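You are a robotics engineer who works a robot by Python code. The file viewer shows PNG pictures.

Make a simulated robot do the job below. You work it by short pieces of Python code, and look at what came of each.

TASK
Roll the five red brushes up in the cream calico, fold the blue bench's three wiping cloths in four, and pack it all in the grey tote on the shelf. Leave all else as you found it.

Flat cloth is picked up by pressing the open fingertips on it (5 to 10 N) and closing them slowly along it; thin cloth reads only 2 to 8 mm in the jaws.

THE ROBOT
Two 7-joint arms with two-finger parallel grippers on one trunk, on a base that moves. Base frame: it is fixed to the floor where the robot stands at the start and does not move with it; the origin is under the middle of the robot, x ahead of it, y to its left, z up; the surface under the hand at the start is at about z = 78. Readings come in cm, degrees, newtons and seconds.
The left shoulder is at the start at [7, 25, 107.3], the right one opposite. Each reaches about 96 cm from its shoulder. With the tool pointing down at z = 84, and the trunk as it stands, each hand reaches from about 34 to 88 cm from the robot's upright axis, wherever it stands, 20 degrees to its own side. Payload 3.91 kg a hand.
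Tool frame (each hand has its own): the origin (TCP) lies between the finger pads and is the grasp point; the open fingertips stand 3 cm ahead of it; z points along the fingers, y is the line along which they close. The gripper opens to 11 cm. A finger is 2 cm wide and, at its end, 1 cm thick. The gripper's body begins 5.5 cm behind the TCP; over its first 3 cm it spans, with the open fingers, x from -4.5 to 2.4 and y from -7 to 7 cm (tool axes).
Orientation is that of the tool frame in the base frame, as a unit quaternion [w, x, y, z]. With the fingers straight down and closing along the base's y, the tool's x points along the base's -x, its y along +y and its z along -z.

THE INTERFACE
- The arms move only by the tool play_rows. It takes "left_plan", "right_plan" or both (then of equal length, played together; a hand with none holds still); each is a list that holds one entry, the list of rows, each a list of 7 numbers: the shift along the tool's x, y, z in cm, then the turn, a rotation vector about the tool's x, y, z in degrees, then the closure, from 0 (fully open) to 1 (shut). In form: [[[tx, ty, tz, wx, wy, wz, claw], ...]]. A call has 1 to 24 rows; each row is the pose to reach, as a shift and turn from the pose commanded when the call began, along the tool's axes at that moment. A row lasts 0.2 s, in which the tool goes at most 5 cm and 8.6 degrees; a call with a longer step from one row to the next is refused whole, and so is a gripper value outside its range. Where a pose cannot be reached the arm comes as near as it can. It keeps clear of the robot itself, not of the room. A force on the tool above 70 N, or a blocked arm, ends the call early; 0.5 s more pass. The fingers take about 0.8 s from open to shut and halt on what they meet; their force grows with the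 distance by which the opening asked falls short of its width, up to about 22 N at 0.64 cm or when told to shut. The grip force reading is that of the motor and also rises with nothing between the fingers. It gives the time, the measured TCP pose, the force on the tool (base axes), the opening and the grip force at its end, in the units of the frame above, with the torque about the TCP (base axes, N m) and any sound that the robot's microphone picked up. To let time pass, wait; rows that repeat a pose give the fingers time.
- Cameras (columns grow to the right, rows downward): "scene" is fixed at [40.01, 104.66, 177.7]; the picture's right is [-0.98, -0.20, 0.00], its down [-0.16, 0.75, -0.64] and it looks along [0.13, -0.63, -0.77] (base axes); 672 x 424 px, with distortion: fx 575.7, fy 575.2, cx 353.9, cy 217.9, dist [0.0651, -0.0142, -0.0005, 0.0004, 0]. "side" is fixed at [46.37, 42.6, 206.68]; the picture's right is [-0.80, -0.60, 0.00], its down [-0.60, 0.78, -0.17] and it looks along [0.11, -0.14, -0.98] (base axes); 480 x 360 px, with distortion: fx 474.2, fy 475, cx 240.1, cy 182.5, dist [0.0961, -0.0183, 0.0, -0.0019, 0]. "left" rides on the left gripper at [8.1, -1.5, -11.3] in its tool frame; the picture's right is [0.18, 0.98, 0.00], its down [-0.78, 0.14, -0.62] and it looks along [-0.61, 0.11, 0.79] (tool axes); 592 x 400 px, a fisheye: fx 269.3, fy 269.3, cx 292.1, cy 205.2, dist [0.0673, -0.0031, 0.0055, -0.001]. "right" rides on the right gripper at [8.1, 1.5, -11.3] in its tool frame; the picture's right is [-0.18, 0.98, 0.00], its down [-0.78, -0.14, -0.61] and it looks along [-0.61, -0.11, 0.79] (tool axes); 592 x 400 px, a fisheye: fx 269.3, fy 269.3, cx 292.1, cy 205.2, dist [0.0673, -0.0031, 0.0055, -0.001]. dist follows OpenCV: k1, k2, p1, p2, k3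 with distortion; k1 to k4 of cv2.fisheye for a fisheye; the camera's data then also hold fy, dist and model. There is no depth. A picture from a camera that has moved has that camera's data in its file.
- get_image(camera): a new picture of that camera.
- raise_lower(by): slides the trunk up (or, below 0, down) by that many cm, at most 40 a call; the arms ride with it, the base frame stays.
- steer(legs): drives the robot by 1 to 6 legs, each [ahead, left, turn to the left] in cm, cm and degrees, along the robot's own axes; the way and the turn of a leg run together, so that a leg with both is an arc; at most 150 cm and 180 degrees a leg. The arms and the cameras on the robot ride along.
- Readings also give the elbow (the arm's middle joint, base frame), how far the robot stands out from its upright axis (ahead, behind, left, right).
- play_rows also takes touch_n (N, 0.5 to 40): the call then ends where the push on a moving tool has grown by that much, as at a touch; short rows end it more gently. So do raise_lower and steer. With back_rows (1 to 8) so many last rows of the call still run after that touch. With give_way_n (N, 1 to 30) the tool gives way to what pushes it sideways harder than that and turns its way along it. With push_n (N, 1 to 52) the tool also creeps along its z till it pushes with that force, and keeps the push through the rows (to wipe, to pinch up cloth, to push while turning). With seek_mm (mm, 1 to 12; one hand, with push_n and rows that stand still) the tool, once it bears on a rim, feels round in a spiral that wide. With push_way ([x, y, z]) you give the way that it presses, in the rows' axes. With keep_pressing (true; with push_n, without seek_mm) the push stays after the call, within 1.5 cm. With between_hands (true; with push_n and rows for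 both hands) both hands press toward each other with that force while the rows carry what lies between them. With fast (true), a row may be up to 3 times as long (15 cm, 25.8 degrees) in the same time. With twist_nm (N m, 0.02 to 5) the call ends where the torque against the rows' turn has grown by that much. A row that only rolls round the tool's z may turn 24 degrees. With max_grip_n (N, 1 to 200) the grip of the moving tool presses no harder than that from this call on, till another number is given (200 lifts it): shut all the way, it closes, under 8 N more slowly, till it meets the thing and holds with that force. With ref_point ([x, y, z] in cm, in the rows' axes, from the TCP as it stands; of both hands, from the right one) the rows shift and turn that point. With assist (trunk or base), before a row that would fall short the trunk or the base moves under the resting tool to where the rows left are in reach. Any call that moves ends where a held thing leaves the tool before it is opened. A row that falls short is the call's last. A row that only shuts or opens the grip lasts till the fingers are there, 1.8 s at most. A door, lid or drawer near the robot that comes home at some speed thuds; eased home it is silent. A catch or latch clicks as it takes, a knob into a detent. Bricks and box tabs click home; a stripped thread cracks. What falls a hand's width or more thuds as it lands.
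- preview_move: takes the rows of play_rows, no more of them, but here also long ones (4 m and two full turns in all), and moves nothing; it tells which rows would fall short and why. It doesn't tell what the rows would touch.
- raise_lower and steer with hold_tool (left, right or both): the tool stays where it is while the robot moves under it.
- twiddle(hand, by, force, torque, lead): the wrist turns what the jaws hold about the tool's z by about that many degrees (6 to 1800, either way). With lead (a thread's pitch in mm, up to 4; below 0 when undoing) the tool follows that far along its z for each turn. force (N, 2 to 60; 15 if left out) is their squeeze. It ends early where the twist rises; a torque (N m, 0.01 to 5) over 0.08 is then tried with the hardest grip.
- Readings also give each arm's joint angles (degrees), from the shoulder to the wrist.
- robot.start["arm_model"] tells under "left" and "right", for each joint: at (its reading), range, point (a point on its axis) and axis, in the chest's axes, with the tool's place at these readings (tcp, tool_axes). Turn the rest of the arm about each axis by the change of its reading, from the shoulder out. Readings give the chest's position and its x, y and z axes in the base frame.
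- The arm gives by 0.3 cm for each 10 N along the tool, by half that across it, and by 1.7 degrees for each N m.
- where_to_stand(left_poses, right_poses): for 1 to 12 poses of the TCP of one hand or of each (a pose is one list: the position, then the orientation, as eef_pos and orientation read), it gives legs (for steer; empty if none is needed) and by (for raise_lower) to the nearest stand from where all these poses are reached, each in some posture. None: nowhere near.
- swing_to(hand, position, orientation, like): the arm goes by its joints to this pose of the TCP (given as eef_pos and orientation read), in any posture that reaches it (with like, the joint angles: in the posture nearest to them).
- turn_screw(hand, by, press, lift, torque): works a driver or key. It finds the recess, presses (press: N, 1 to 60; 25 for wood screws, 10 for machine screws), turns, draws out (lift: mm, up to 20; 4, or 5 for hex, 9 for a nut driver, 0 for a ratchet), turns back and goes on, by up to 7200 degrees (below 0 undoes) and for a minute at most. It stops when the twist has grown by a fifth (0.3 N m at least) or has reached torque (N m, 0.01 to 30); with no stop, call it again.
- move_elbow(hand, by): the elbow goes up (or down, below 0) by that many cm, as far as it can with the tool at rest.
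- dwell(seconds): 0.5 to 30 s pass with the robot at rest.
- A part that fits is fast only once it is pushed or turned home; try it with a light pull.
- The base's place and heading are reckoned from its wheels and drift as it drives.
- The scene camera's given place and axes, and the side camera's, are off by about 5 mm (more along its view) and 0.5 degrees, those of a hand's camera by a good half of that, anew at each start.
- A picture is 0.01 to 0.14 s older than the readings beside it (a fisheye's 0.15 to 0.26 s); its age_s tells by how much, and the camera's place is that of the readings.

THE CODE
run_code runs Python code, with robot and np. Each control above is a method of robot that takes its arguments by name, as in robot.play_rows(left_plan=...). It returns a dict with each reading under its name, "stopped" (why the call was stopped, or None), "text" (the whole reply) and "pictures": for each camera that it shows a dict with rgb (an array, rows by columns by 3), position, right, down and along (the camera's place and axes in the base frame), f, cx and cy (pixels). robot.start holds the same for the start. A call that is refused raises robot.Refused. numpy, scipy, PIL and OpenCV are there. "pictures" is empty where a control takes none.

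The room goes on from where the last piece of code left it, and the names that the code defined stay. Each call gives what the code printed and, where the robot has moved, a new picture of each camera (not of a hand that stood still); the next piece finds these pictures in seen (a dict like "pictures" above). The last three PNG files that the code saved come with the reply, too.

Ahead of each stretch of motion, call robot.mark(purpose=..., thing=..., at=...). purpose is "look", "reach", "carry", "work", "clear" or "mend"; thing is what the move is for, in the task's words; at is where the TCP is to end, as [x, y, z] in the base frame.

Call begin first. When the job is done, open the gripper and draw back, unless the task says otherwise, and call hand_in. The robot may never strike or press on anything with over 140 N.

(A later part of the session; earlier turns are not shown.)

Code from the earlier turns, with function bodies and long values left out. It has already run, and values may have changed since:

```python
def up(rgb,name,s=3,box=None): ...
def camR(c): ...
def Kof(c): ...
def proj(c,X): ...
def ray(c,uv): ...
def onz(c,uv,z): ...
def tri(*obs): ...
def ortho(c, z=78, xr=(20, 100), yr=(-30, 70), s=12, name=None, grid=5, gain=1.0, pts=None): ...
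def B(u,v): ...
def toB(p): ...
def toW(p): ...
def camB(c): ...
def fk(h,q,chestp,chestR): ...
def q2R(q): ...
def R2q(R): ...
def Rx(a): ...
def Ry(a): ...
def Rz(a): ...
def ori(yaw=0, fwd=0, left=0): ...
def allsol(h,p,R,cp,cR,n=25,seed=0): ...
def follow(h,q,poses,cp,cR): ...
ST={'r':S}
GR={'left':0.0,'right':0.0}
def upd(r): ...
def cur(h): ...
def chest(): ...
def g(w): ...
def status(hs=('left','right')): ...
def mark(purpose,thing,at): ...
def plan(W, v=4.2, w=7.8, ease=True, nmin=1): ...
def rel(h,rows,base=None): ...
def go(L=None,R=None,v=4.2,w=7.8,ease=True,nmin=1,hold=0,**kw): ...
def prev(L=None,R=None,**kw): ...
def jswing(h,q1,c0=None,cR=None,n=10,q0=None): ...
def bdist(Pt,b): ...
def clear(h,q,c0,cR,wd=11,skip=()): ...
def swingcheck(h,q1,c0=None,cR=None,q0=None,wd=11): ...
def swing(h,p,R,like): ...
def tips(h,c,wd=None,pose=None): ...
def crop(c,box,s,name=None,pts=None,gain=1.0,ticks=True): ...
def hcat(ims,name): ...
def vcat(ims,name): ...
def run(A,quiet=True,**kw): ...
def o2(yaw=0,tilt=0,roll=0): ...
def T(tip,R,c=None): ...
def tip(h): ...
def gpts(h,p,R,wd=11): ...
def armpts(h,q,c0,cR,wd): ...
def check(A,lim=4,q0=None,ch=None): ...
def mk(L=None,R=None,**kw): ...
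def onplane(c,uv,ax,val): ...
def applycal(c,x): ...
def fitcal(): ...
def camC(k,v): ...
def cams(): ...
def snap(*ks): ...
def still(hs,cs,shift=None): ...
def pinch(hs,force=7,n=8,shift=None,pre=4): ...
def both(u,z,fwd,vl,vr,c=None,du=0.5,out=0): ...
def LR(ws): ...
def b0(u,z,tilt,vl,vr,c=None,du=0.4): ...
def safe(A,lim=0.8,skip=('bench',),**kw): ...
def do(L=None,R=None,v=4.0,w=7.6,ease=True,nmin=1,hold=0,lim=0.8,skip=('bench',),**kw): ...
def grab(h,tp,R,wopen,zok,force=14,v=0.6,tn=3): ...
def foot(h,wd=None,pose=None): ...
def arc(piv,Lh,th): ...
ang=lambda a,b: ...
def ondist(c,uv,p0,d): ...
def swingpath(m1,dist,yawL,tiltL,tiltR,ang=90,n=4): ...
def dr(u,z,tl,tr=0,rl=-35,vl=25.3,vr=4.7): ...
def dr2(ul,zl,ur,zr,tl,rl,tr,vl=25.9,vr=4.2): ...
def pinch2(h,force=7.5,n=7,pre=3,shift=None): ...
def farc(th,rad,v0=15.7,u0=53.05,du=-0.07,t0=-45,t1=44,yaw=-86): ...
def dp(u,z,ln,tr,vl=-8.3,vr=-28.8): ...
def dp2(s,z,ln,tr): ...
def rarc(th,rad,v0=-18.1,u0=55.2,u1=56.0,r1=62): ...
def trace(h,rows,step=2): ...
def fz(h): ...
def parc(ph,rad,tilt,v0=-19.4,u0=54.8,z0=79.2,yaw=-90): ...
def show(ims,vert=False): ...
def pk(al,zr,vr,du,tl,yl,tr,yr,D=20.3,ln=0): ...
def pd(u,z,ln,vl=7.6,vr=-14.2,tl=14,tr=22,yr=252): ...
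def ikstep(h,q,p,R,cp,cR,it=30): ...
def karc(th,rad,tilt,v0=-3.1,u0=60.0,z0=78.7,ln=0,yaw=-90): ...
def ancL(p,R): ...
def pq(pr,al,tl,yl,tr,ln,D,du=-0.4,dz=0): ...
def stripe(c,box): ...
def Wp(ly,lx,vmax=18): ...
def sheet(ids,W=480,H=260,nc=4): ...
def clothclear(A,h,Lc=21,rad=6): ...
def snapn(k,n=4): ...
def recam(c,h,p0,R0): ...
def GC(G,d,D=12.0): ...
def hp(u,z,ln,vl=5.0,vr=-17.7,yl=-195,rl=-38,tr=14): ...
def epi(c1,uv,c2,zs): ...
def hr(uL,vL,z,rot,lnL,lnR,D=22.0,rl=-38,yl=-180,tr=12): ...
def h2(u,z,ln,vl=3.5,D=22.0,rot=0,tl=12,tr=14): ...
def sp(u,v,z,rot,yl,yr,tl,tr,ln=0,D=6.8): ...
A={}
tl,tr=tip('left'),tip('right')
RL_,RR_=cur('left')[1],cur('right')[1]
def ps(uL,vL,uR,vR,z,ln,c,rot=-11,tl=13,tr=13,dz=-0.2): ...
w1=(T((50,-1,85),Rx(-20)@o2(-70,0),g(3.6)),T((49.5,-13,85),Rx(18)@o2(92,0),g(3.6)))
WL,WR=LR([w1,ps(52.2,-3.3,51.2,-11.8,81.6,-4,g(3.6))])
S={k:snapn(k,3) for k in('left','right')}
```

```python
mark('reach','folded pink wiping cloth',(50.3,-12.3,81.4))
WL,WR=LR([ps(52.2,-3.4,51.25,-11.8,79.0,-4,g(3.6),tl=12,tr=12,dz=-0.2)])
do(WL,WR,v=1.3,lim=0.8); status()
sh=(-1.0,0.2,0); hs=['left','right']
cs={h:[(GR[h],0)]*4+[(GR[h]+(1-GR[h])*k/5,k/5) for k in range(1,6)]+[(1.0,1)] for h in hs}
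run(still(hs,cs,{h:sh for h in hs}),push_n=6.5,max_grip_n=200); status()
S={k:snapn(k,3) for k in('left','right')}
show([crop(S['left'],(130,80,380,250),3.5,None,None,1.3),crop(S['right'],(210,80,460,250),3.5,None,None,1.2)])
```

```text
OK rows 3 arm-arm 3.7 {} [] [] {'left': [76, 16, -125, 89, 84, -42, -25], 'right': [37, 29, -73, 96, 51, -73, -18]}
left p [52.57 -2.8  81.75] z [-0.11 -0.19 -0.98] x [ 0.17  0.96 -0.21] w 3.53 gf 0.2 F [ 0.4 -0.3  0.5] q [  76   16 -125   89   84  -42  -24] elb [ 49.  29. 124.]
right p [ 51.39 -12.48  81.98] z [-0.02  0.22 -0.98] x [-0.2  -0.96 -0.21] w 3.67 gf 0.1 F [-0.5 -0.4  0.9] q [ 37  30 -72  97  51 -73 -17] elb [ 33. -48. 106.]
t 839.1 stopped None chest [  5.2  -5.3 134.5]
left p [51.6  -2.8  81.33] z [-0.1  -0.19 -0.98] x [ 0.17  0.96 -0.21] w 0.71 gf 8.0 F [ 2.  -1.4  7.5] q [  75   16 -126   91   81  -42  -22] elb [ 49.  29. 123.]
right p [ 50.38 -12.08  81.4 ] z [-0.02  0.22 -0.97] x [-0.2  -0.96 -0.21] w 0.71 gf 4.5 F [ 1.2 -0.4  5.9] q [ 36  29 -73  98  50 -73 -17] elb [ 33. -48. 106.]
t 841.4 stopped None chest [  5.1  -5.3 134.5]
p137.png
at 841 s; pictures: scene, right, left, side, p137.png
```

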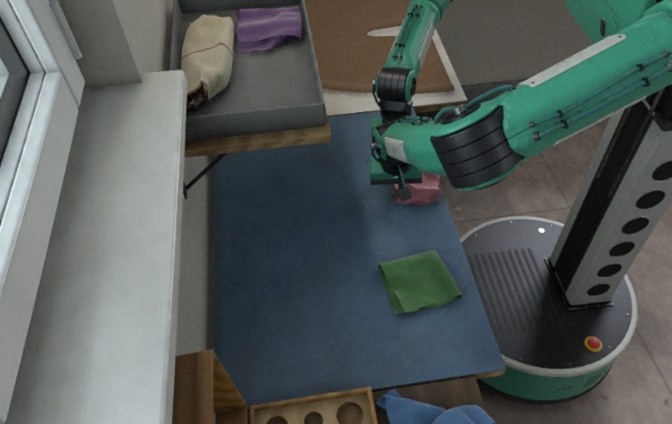

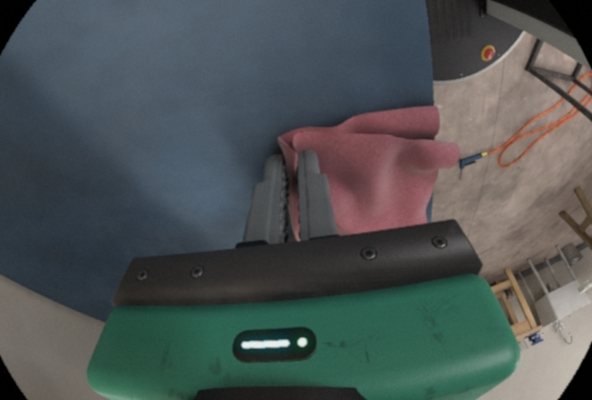

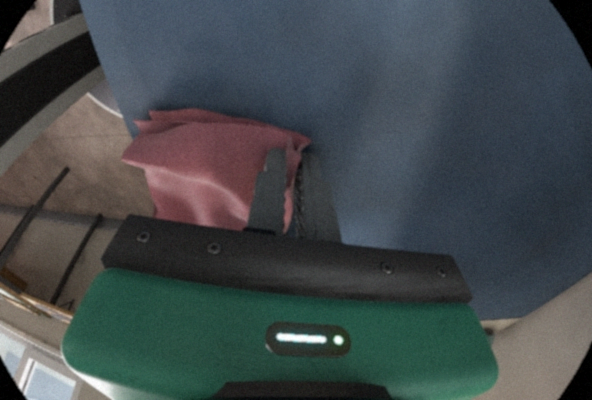

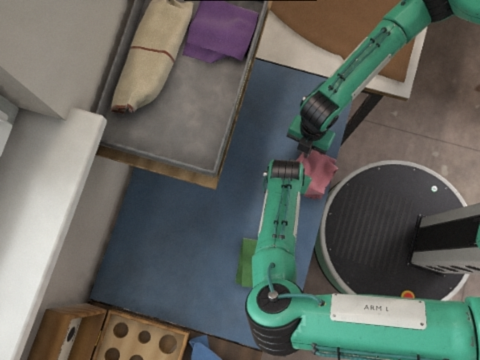

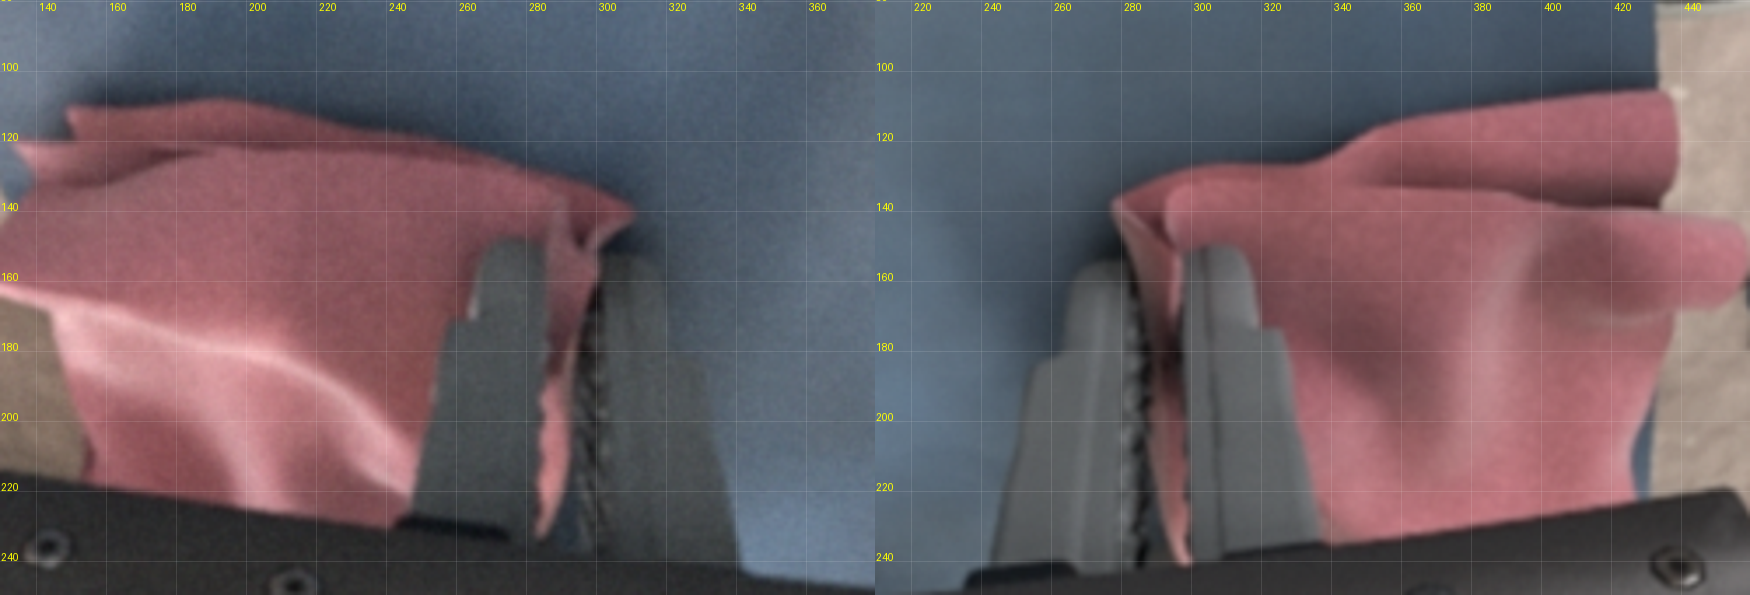

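```python
cs={h:[(g(0.4),0),(g(0.1),0),(1.0,0),(1.0,0)] for h in hs}
run(still(hs,cs),push_n=5,max_grip_n=200); status()
D=np.linalg.norm((tip('left')-tip('right')-[-0.7,0.3,0])[:2]); print(D)
def pc(u,v,z,ln,rot=0,tl=12,tr=12,D=D):
    M=Rz(rot); c=np.array([u,v,z]); d=M@np.array([0,D/2,0])
    return T(c+d+[-0.7,0.3,-0.1],M@Ry(-ln)@o2(-90,tl),1.0),T(c-d,M@Ry(-ln)@o2(90,tr),1.0)
if min(ST['r']['left_gripper_width'],ST['r']['right_gripper_width'])>0.1:
    mark('carry','folded pink wiping cloth into the grey tote',(49,-13,99))
    WL,WR=LR([pc(50.3,-7.5,82,-2,-11),pc(48,-7.6,88.5,3,-7),pc(49,-8.3,96,6,-2)])
    do(WL,WR,v=2.4,w=6,lim=0.8); status()
S={k:snapn(k,3) for k in('left','right','scene')}
show([crop(S['left'],(170,20,400,250),3.2,None,None,1.3),crop(S['right'],(190,20,420,250),3.2,None,None,1.2)])
```

```text
left p [51.59 -2.79 81.37] z [-0.11 -0.19 -0.98] x [ 0.17  0.96 -0.21] w 0.53 gf 15.1 F [ 1.6 -1.8  5.5] q [  75   16 -125   90   82  -42  -23] elb [ 49.  29. 123.]
right p [ 50.33 -12.05  81.41] z [-0.02  0.23 -0.97] x [-0.2  -0.96 -0.22] w 0.61 gf 17.0 F [0.5 0.1 5.4] q [ 36  30 -73  98  50 -72 -17] elb [ 33. -48. 106.]
t 842.8 stopped None chest [  5.1  -5.3 134.5]
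7.888283853341559
OK rows 9 arm-arm 3.4 {} [] [] {'left': [91, 23, -120, 118, 66, -53, 11], 'right': [46, 35, -70, 122, 52, -88, -12]}
left p [48.07 -3.51 98.67] z [ 0.09 -0.2  -0.97] x [ 0.06  0.98 -0.2 ] w 0.44 gf 13.1 F [ 0.4 -0.3  0.1] q [  91   23 -120  119   66  -54   12] elb [ 49.  33. 134.]
right p [ 48.58 -12.75  98.8 ] z [ 0.11  0.2  -0.97] x [-0.02 -0.98 -0.2 ] w 0.38 gf 21.7 F [-0.1 -0.1  0.7] q [ 45  35 -69 122  52 -89 -12] elb [ 36. -52. 111.]
t 845.1 stopped None chest [  5.2  -5.3 134.4]
p138.png
at 846 s; pictures: scene, right, left, side, p138.png
```

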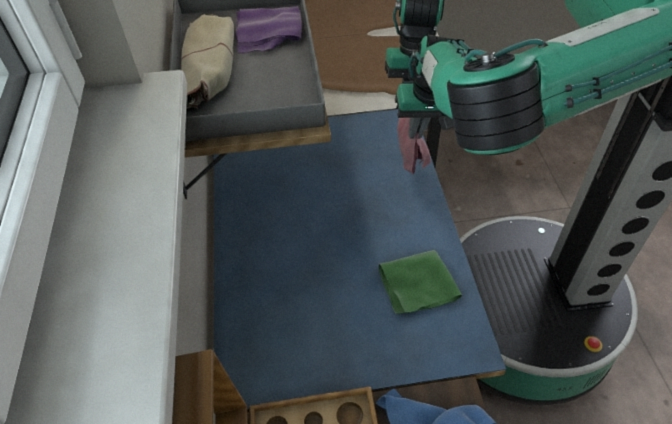

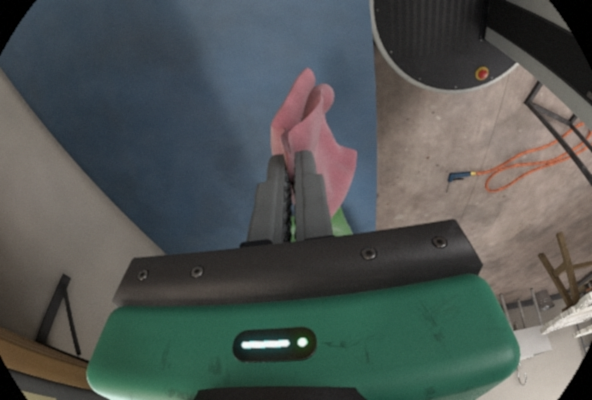

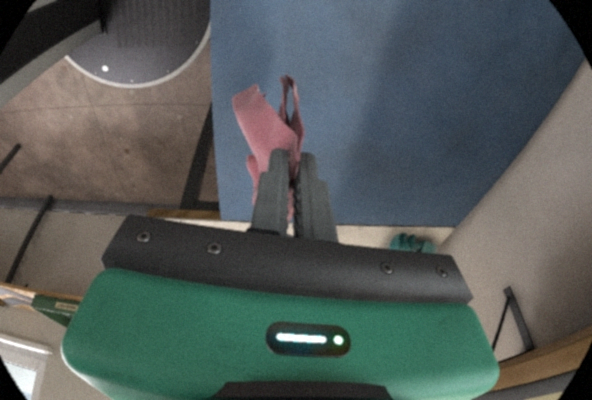

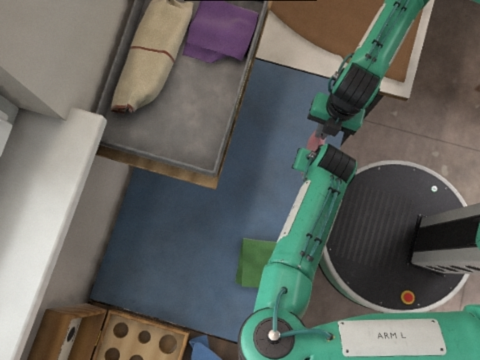

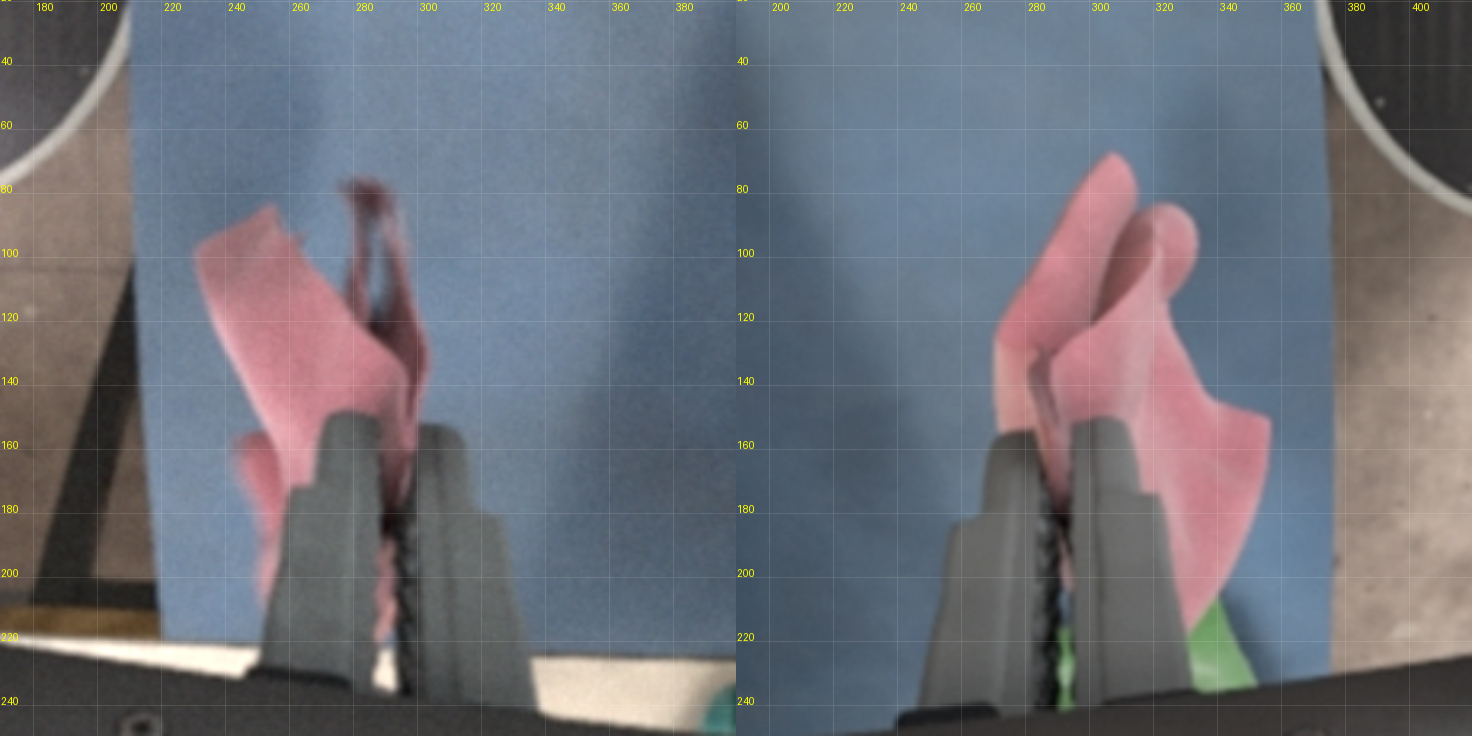

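```python
ws=[pc(52.5,-9.5,110,10),pc(57.5,-10.6,119.5,14),pc(66,-10.9,120.3,16),pc(74,-10.9,119.6,18),pc(80.8,-10.9,119.0,18)]
WL,WR=LR(ws); A=mk(WL,WR,v=[3.6,3.2,2.6,2.0,1.8],w=6)
for ln in (0,6,12,18):
    WL2,WR2=LR(ws+[pc(81.9,-10.9,114,ln)]); print(ln,end=' '); safe(mk(WL2,WR2,v=3),0.8)
if safe(A,1.0):
    mark('carry','folded pink wiping cloth into the grey tote',(80,-15.5,121.8))
    run(A); status()
    S={k:snapn(k,3) for k in('left','right','scene','side')}
    show([crop(S['left'],(100,40,400,250),3,None,None,1.3),crop(S['right'],(190,40,490,250),3,None,None,1.2)])
```

```text
0 OK rows 20 arm-arm 3.2 {('left', 'shelf'): (1.9, 19, 20), ('left', 'toteF'): (2.9, 13, 20), ('right', 'shelf'): (2.0, 19, 24)} [] [] {'left': [95, 4, -100, 46, 110, -78, -51], 'right': [79, 12, -60, 52, 73, -97, -55]}
6 OK rows 19 arm-arm 3.2 {('left', 'shelf'): (1.8, 18, 20), ('right', 'shelf'): (1.9, 18, 24)} [] [] {'left': [96, 8, -102, 54, 106, -72, -46], 'right': [77, 15, -60, 60, 70, -94, -53]}
12 OK rows 19 arm-arm 3.2 {('left', 'shelf'): (1.7, 18, 20), ('right', 'shelf'): (1.8, 18, 24)} [] [] {'left': [97, 10, -103, 61, 101, -66, -41], 'right': [75, 18, -60, 67, 67, -90, -50]}
18 OK rows 19 arm-arm 3.2 {('left', 'shelf'): (1.6, 18, 20), ('right', 'shelf'): (1.7, 18, 24)} [] [] {'left': [98, 13, -105, 68, 95, -61, -36], 'right': [73, 20, -60, 73, 63, -86, -48]}
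OK rows 20 arm-arm 3.2 {('left', 'toteF'): (2.8, 13, 20)} [] [] {'left': [102, 14, -103, 70, 97, -64, -35], 'right': [77, 21, -59, 75, 65, -90, -46]}
left p [ 79.14  -5.86 121.86] z [ 0.31 -0.21 -0.93] x [ 0.06  0.98 -0.2 ] w 0.42 gf 22.0 F [ 0.6 -3.3  0.5] q [ 103   14 -104   72   96  -64  -34] elb [ 50.  28. 143.]
right p [ 79.94 -15.3  121.92] z [ 0.3   0.21 -0.93] x [ 0.07 -0.98 -0.2 ] w 0.38 gf 21.8 F [-0.9  2.3  0.9] q [ 78  22 -60  76  67 -90 -46] elb [ 49. -44. 127.]
t 850.4 stopped None chest [  5.4  -5.3 134.5]
p139.png
at 850 s; pictures: scene, right, left, side, p139.png
```

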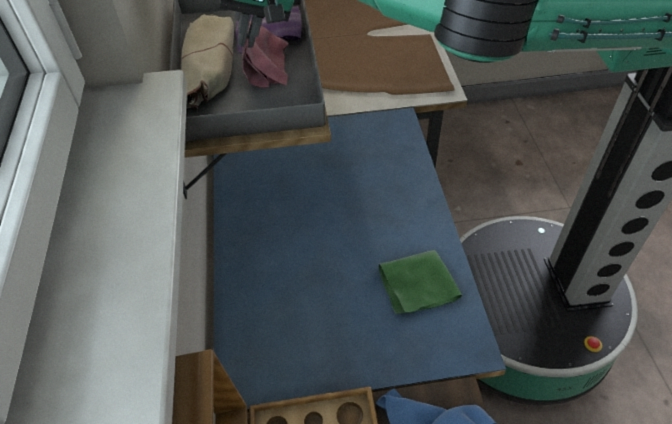

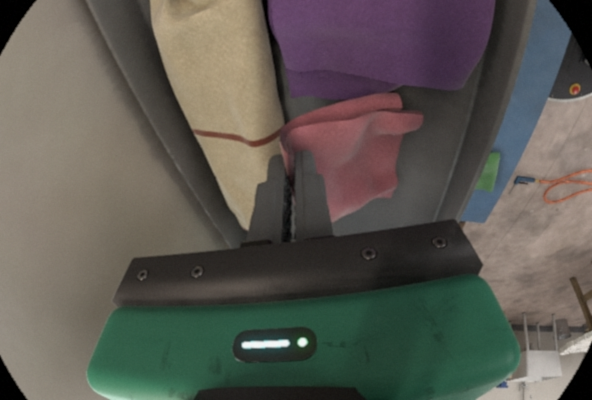

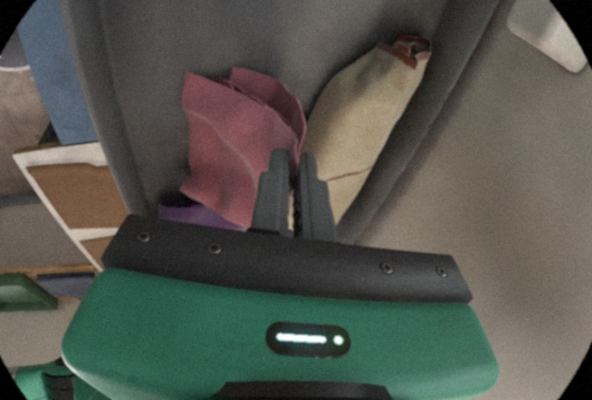

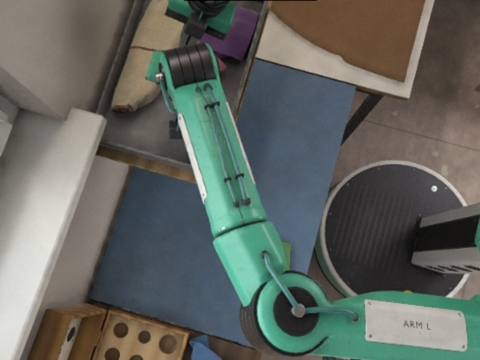

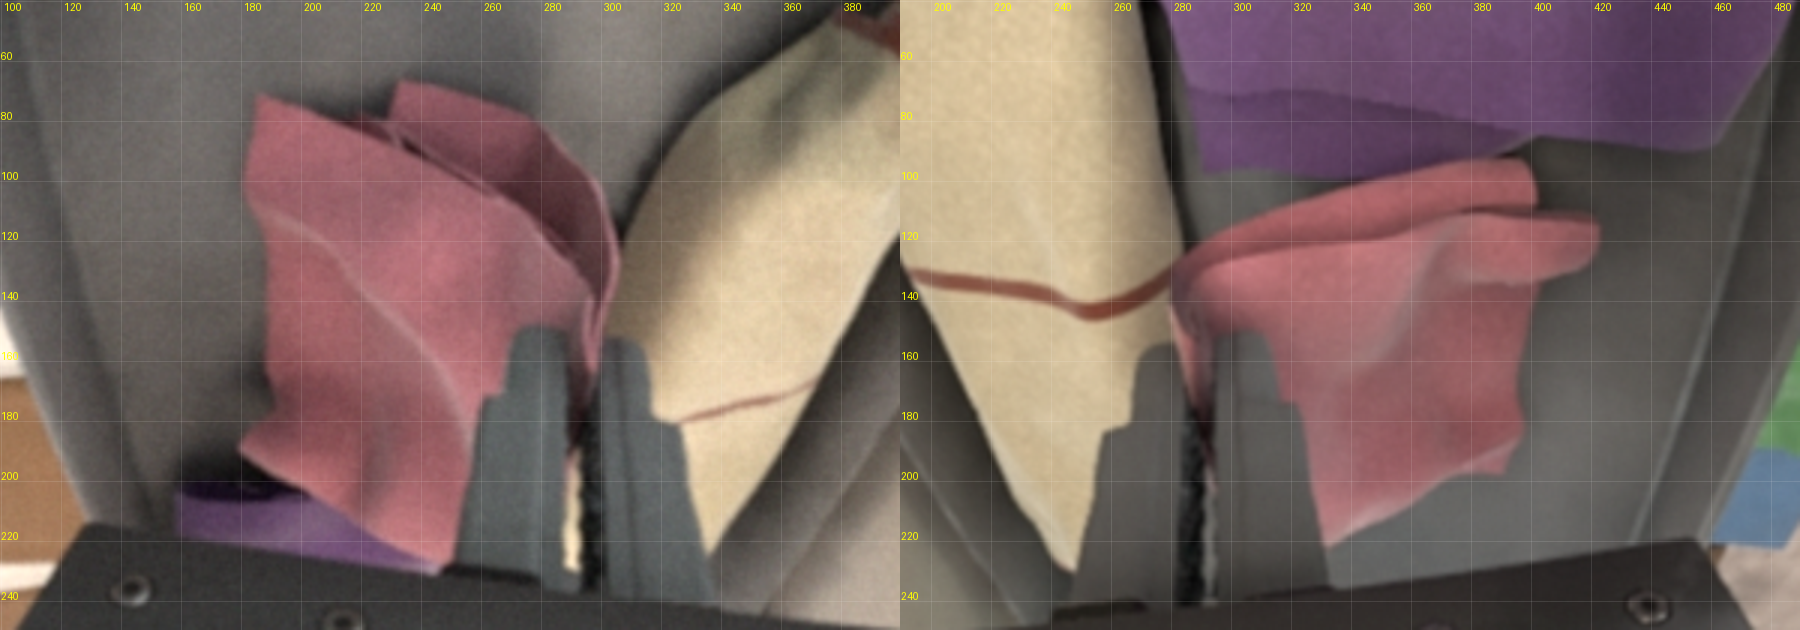

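```python
def pe(u,v,z,rot,lx,ln=0,tl=10,tr=14,D=7.7):
    M=Rz(rot); c=np.array([u,v,z]); d=M@np.array([0,D/2,0]); G_=Rx(lx)@Ry(-ln)
    return T(c+d+[-0.7,0.3,-0.1],G_@M@o2(-90,tl),1.0),T(c-d,G_@M@o2(90,tr),1.0)
for ln,tl,tr in [(0,12,12),(0,6,18),(0,2,22)]:
    ws=[pe(78.5,-9,124.5,-15,0,12),pe(76.5,-3,125.5,-55,4,5,tl,tr),pe(76.1,1.2,124,-90,6,ln,tl,tr),pe(76.1,-0.5,121.5,-90,8,ln,tl,tr),pe(76.1,-8,117,-90,12,ln,tl,tr),pe(76.1,-14,114.3,-90,14,ln,tl,tr)]
    WL,WR=LR(ws); A=mk(WL,WR,v=2.2,w=7); safe(A,0.8)
trace('left',A['left'],4)
```

```text
NOT OK rows 24 arm-arm -5.0 {('left', 'shelf'): (2.5, 21, 24), ('left', 'wall'): (0.6, 14, 26), ('right', 'shelf'): (2.1, 23, 20), ('right', 'toteF'): (2.1, 23, 20)} [('left', 'ik', 19, 4.7, [93, -23, -105, 2, 101, -108, -157]), ('left', 'ik', 20, 7.2, [92, -23, -106, 2, 100, -108, -157])] [('left', 'ik', 23, 13.1, [91, -23, -108, 2, 101, -108, -157])] {'left': [91, -23, -108, 2, 101, -108, -157], 'right': [65, 24, -52, 91, 63, -98, 55]}
NOT OK rows 24 arm-arm -2.6 {('left', 'shelf'): (2.1, 23, 24), ('left', 'wall'): (2.0, 14, 26), ('right', 'shelf'): (2.0, 23, 20), ('right', 'toteF'): (1.8, 23, 21)} [('left', 'ik', 21, 0.6, [93, -23, -100, 8, 93, -102, -149]), ('left', 'ik', 22, 1.5, [91, -23, -90, 10, 83, -101, -147])] [('left', 'ik', 23, 1.9, [91, -23, -90, 11, 82, -100, -146])] {'left': [91, -23, -90, 11, 82, -100, -146], 'right': [63, 25, -51, 96, 58, -95, 57]}
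NOT OK rows 24 arm-arm -1.6 {('left', 'shelf'): (2.1, 23, 24), ('right', 'shelf'): (1.9, 23, 20), ('right', 'toteF'): (1.6, 23, 21)} [('left', 'ik', 23, 1.0, [91, -23, -90, 12, 80, -99, -145])] [('left', 'ik', 23, 1.0, [91, -23, -90, 12, 80, -99, -145])] {'left': [91, -23, -90, 12, 80, -99, -145], 'right': [62, 25, -51, 99, 54, -94, 58]}
0 tip [ 79.8  -6.3 120.4] elb [ 50.5  27.1 143.2] wr [ 73.6  -1.7 141. ] [ 103   14 -103   70   99  -67  -38] 0.0
4 tip [ 78.7  -3.9 124.8] elb [ 50.4  25.4 144.9] wr [ 76.   -1.3 146.5] [ 106   12 -100   62  106  -82  -67] 0.0
8 tip [ 78.9  -0.9 125.4] elb [ 50.5  23.8 145.4] wr [ 77.5  -1.4 147.3] [ 106    9 -101   56  105  -91  -96] 0.0
12 tip [ 79.2   1.1 124.7] elb [ 50.8  22.8 144.6] wr [ 79.4  -0.6 146.7] [ 105    8 -101   51  104  -96 -126] 0.0
16 tip [ 79.2  -1.4 120.4] elb [ 51.5  18.8 142.1] wr [ 80.   -4.8 142.1] [ 102    2 -103   46  102  -96 -138] 0.0
20 tip [ 79.2  -8.9 116.3] elb [ 50.5   8.8 138.6] wr [ 80.  -13.7 137.8] [  97  -13 -105   29  100  -97 -140] 0.01
23 tip [ 79.2 -13.7 114.2] elb [ 48.1   1.9 135.1] wr [ 79.4 -18.  135.6] [  91  -23  -90   12   80  -99 -145] 0.97
at 850 s; pictures: none, as the robot has not moved
```

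```python
def pf(u,z,ln,v=-10.9): return pe(u,v,z,0,0,ln,12,12,7.7)
ws=[pf(78,124.5,18),pf(71,129,18),pf(64.3,127,16),pf(64.5,121.5,14),pf(68.5,118.4,12),pf(73,116.2,10),pf(77,114.4,8),pf(80.7,113.9,6)]
WL,WR=LR(ws); A=mk(WL,WR,v=[3,3.2,3.2,2.6,2.2,2,1.8,1.5],w=6)
if safe(A,0.9):
    mark('mend','folded pink wiping cloth into the grey tote',(80.4,-15.4,116.8))
    run(A); status()
    S={k:snapn(k,3) for k in('left','right','scene','side')}
    show([crop(S['left'],(80,60,400,250),2.9,None,None,1.3),crop(S['right'],(190,60,510,250),2.9,None,None,1.2)])
    show([ortho(S['left'],112.4,(66,88),(-20,2),32,None,1,1.4),ortho(S['right'],112.4,(66,88),(-22,0),32,None,1,1.3)])
```

```text
NOT OK rows 20 arm-arm 3.3 {('left', 'shelf'): (1.7, 19, 20), ('left', 'toteF'): (0.3, 12, 20), ('right', 'shelf'): (1.8, 19, 24), ('right', 'toteF'): (0.6, 12, 24)} [] [] {'left': [97, 9, -102, 59, 105, -71, -43], 'right': [77, 18, -62, 64, 73, -93, -50]}
at 850 s; pictures: none, as the robot has not moved
```

```python
ws=[pf(78,124.5,18),pf(71,129,18),pf(64.3,127,16),pf(64.5,122,14),pf(68.5,119.3,12),pf(71.8,118,10),pf(74.5,115.6,9),pf(77.3,114.3,8),pf(80.7,113.9,6)]
WL,WR=LR(ws); A=mk(WL,WR,v=[3,3.2,3.2,2.6,2.2,2,1.8,1.8,1.5],w=6)
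if safe(A,1.0):
    mark('mend','folded pink wiping cloth into the grey tote',(80.4,-15.4,116.8))
    run(A); status()
    S={k:snapn(k,3) for k in('left','right','scene','side')}
    show([crop(S['left'],(80,60,400,250),2.9,None,None,1.3),crop(S['right'],(190,60,510,250),2.9,None,None,1.2)])
    show([ortho(S['left'],112.4,(66,88),(-20,2),32,None,1,1.4),ortho(S['right'],112.4,(66,88),(-22,0),32,None,1,1.3)])
```

```text
OK rows 20 arm-arm 3.3 {('left', 'shelf'): (1.7, 19, 20), ('left', 'toteF'): (1.3, 12, 20), ('right', 'shelf'): (1.8, 19, 24), ('right', 'toteF'): (1.8, 12, 24)} [] [] {'left': [97, 9, -102, 59, 105, -71, -43], 'right': [77, 18, -62, 64, 73, -93, -50]}
left p [ 79.64  -6.11 116.56] z [ 0.11 -0.21 -0.97] x [ 0.03  0.98 -0.21] w 0.42 gf 22.4 F [-0.8 -0.9  0.2] q [  97   10 -102   60  105  -71  -43] elb [ 51.  24. 139.]
right p [ 80.37 -15.46 116.72] z [ 0.11  0.21 -0.97] x [ 0.02 -0.98 -0.21] w 0.38 gf 22.1 F [-0.3  0.2  0.8] q [ 78  19 -64  66  74 -91 -49] elb [ 49. -42. 127.]
t 855.0 stopped None chest [  5.4  -5.3 134.5]
p140.png
p141.png
at 855 s; pictures: scene, right, left, side, p140.png, p141.png
```

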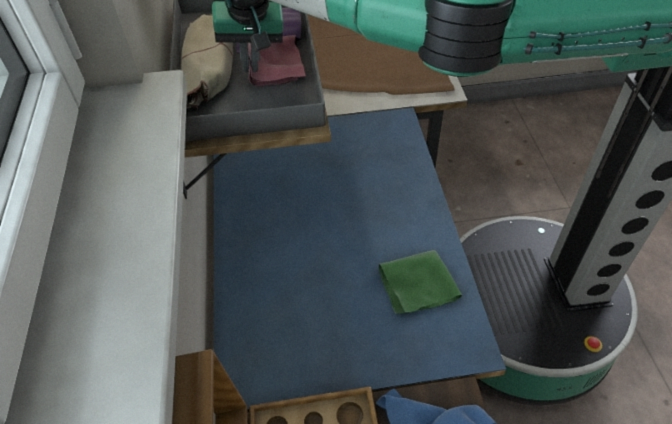

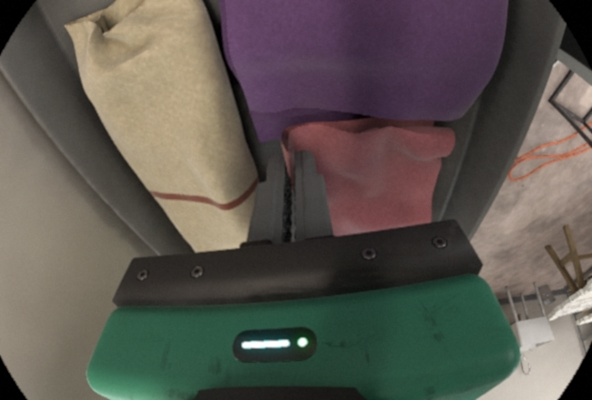

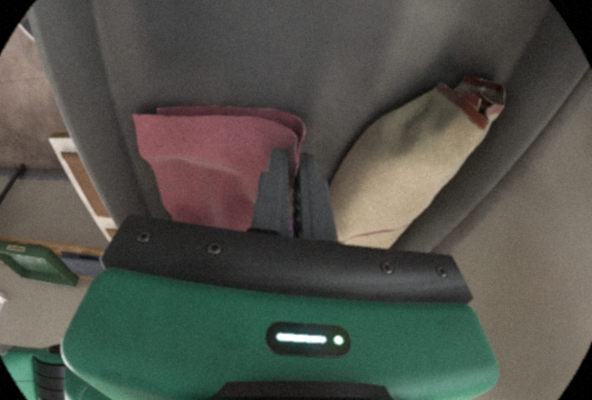

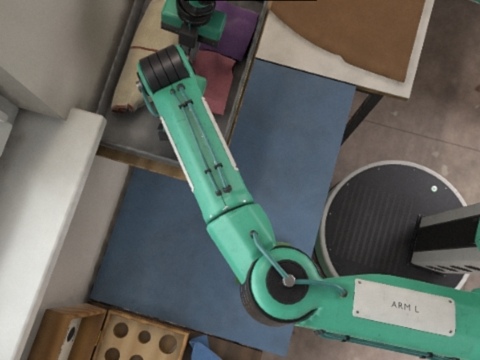

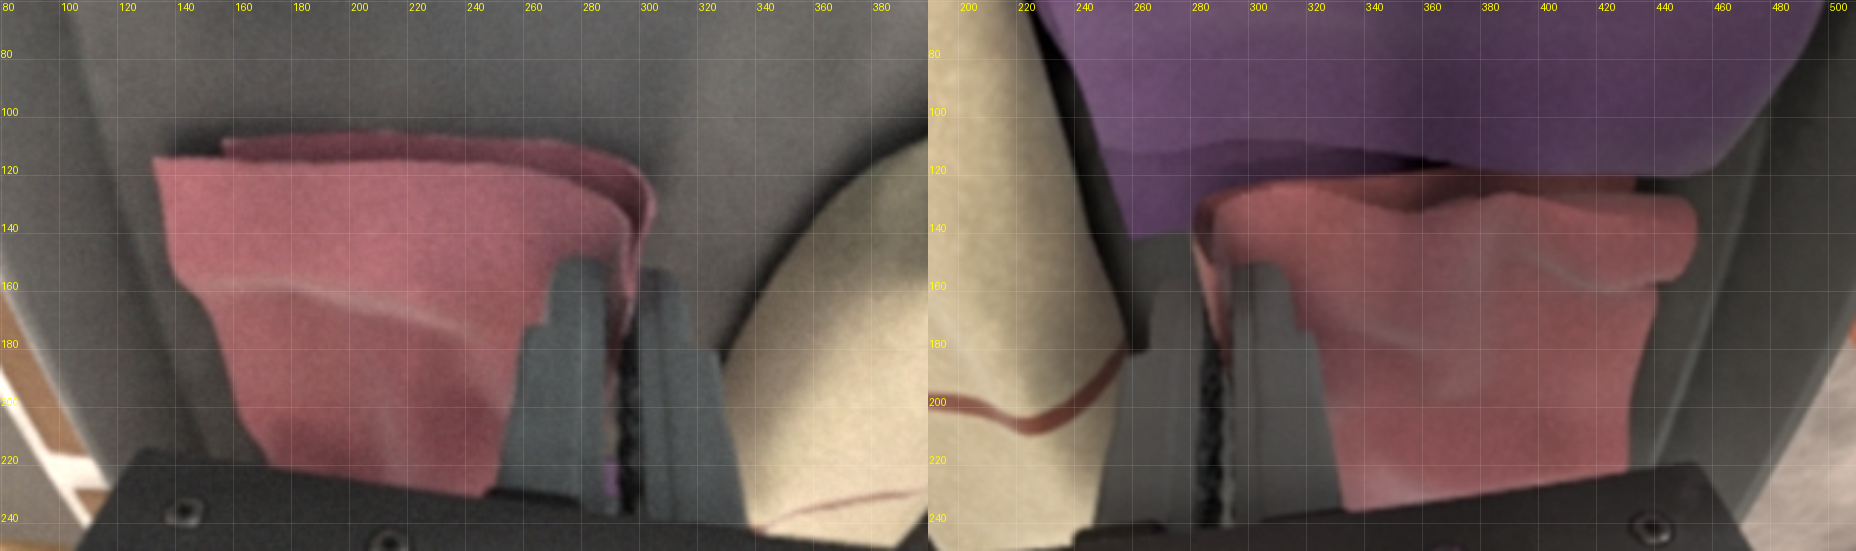

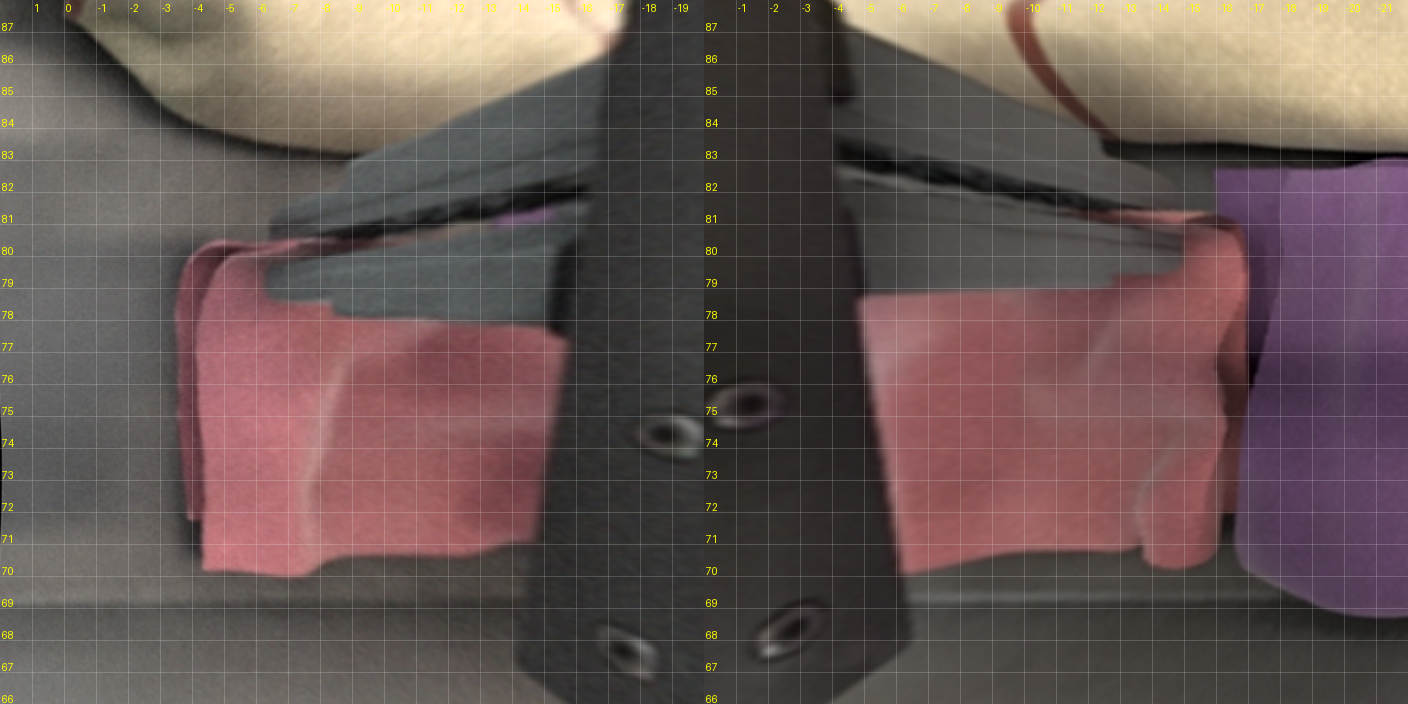

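```python
mark('clear','folded pink wiping cloth',(75,-17,127))
A={}
for h in hs:
    p,R=cur(h); A[h]=[(p,R,g(1.0)),(p,R,g(1.6))]
assert safe(A,0.8); run(A)
def op(w,c): return tuple((a[0],a[1],c) for a in w)
ws=[op(pf(81.4,115.6,6),g(1.6)),op(pf(81.6,118,7),g(1.6)),op(pe(76,-10.9,124,0,0,12,12,12,11),g(2.6))]
WL,WR=LR(ws); do(WL,WR,v=[1.3,1.6,2.6],lim=0.8); status()
S={k:snapn(k,3) for k in('left','right','scene','side')}
show([crop(S['left'],(150,30,450,250),3,None,None,1.3),crop(S['right'],(150,30,450,250),3,None,None,1.2)])
show([crop(S['scene'],(170,0,330,140),6,None,None,1.4),ortho(S['side'],79,(40,64),(8,32),30,None,1,1.3),ortho(S['scene'],79,(40,64),(8,32),24,None,1,1.3)])
```

```text
OK rows 2 arm-arm 3.4 {('left', 'shelf'): (1.4, 1, 20), ('right', 'shelf'): (1.6, 1, 24)} [] [] {'left': [97, 10, -102, 59, 105, -71, -43], 'right': [78, 18, -65, 64, 74, -91, -49]}
OK rows 8 arm-arm 3.3 {('left', 'shelf'): (2.0, 0, 20), ('right', 'shelf'): (2.1, 0, 24)} [] [] {'left': [107, 18, -101, 77, 103, -72, -33], 'right': [83, 25, -61, 81, 77, -97, -41]}
left p [ 74.65  -4.44 126.78] z [ 0.21 -0.21 -0.96] x [ 0.04  0.98 -0.2 ] w 2.62 gf 0.0 F [-0.6  0.1  0. ] q [ 107   18 -100   78  103  -72  -32] elb [ 49.  30. 146.]
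right p [ 75.32 -16.92 126.91] z [ 0.2   0.2  -0.96] x [ 0.04 -0.98 -0.2 ] w 2.48 gf 0.0 F [-0.1 -0.6  0.7] q [ 83  26 -62  82  77 -97 -40] elb [ 48. -46. 131.]
t 863.5 stopped None chest [  5.4  -5.3 134.5]
p142.png
p143.png
at 864 s; pictures: scene, right, left, side, p142.png
```

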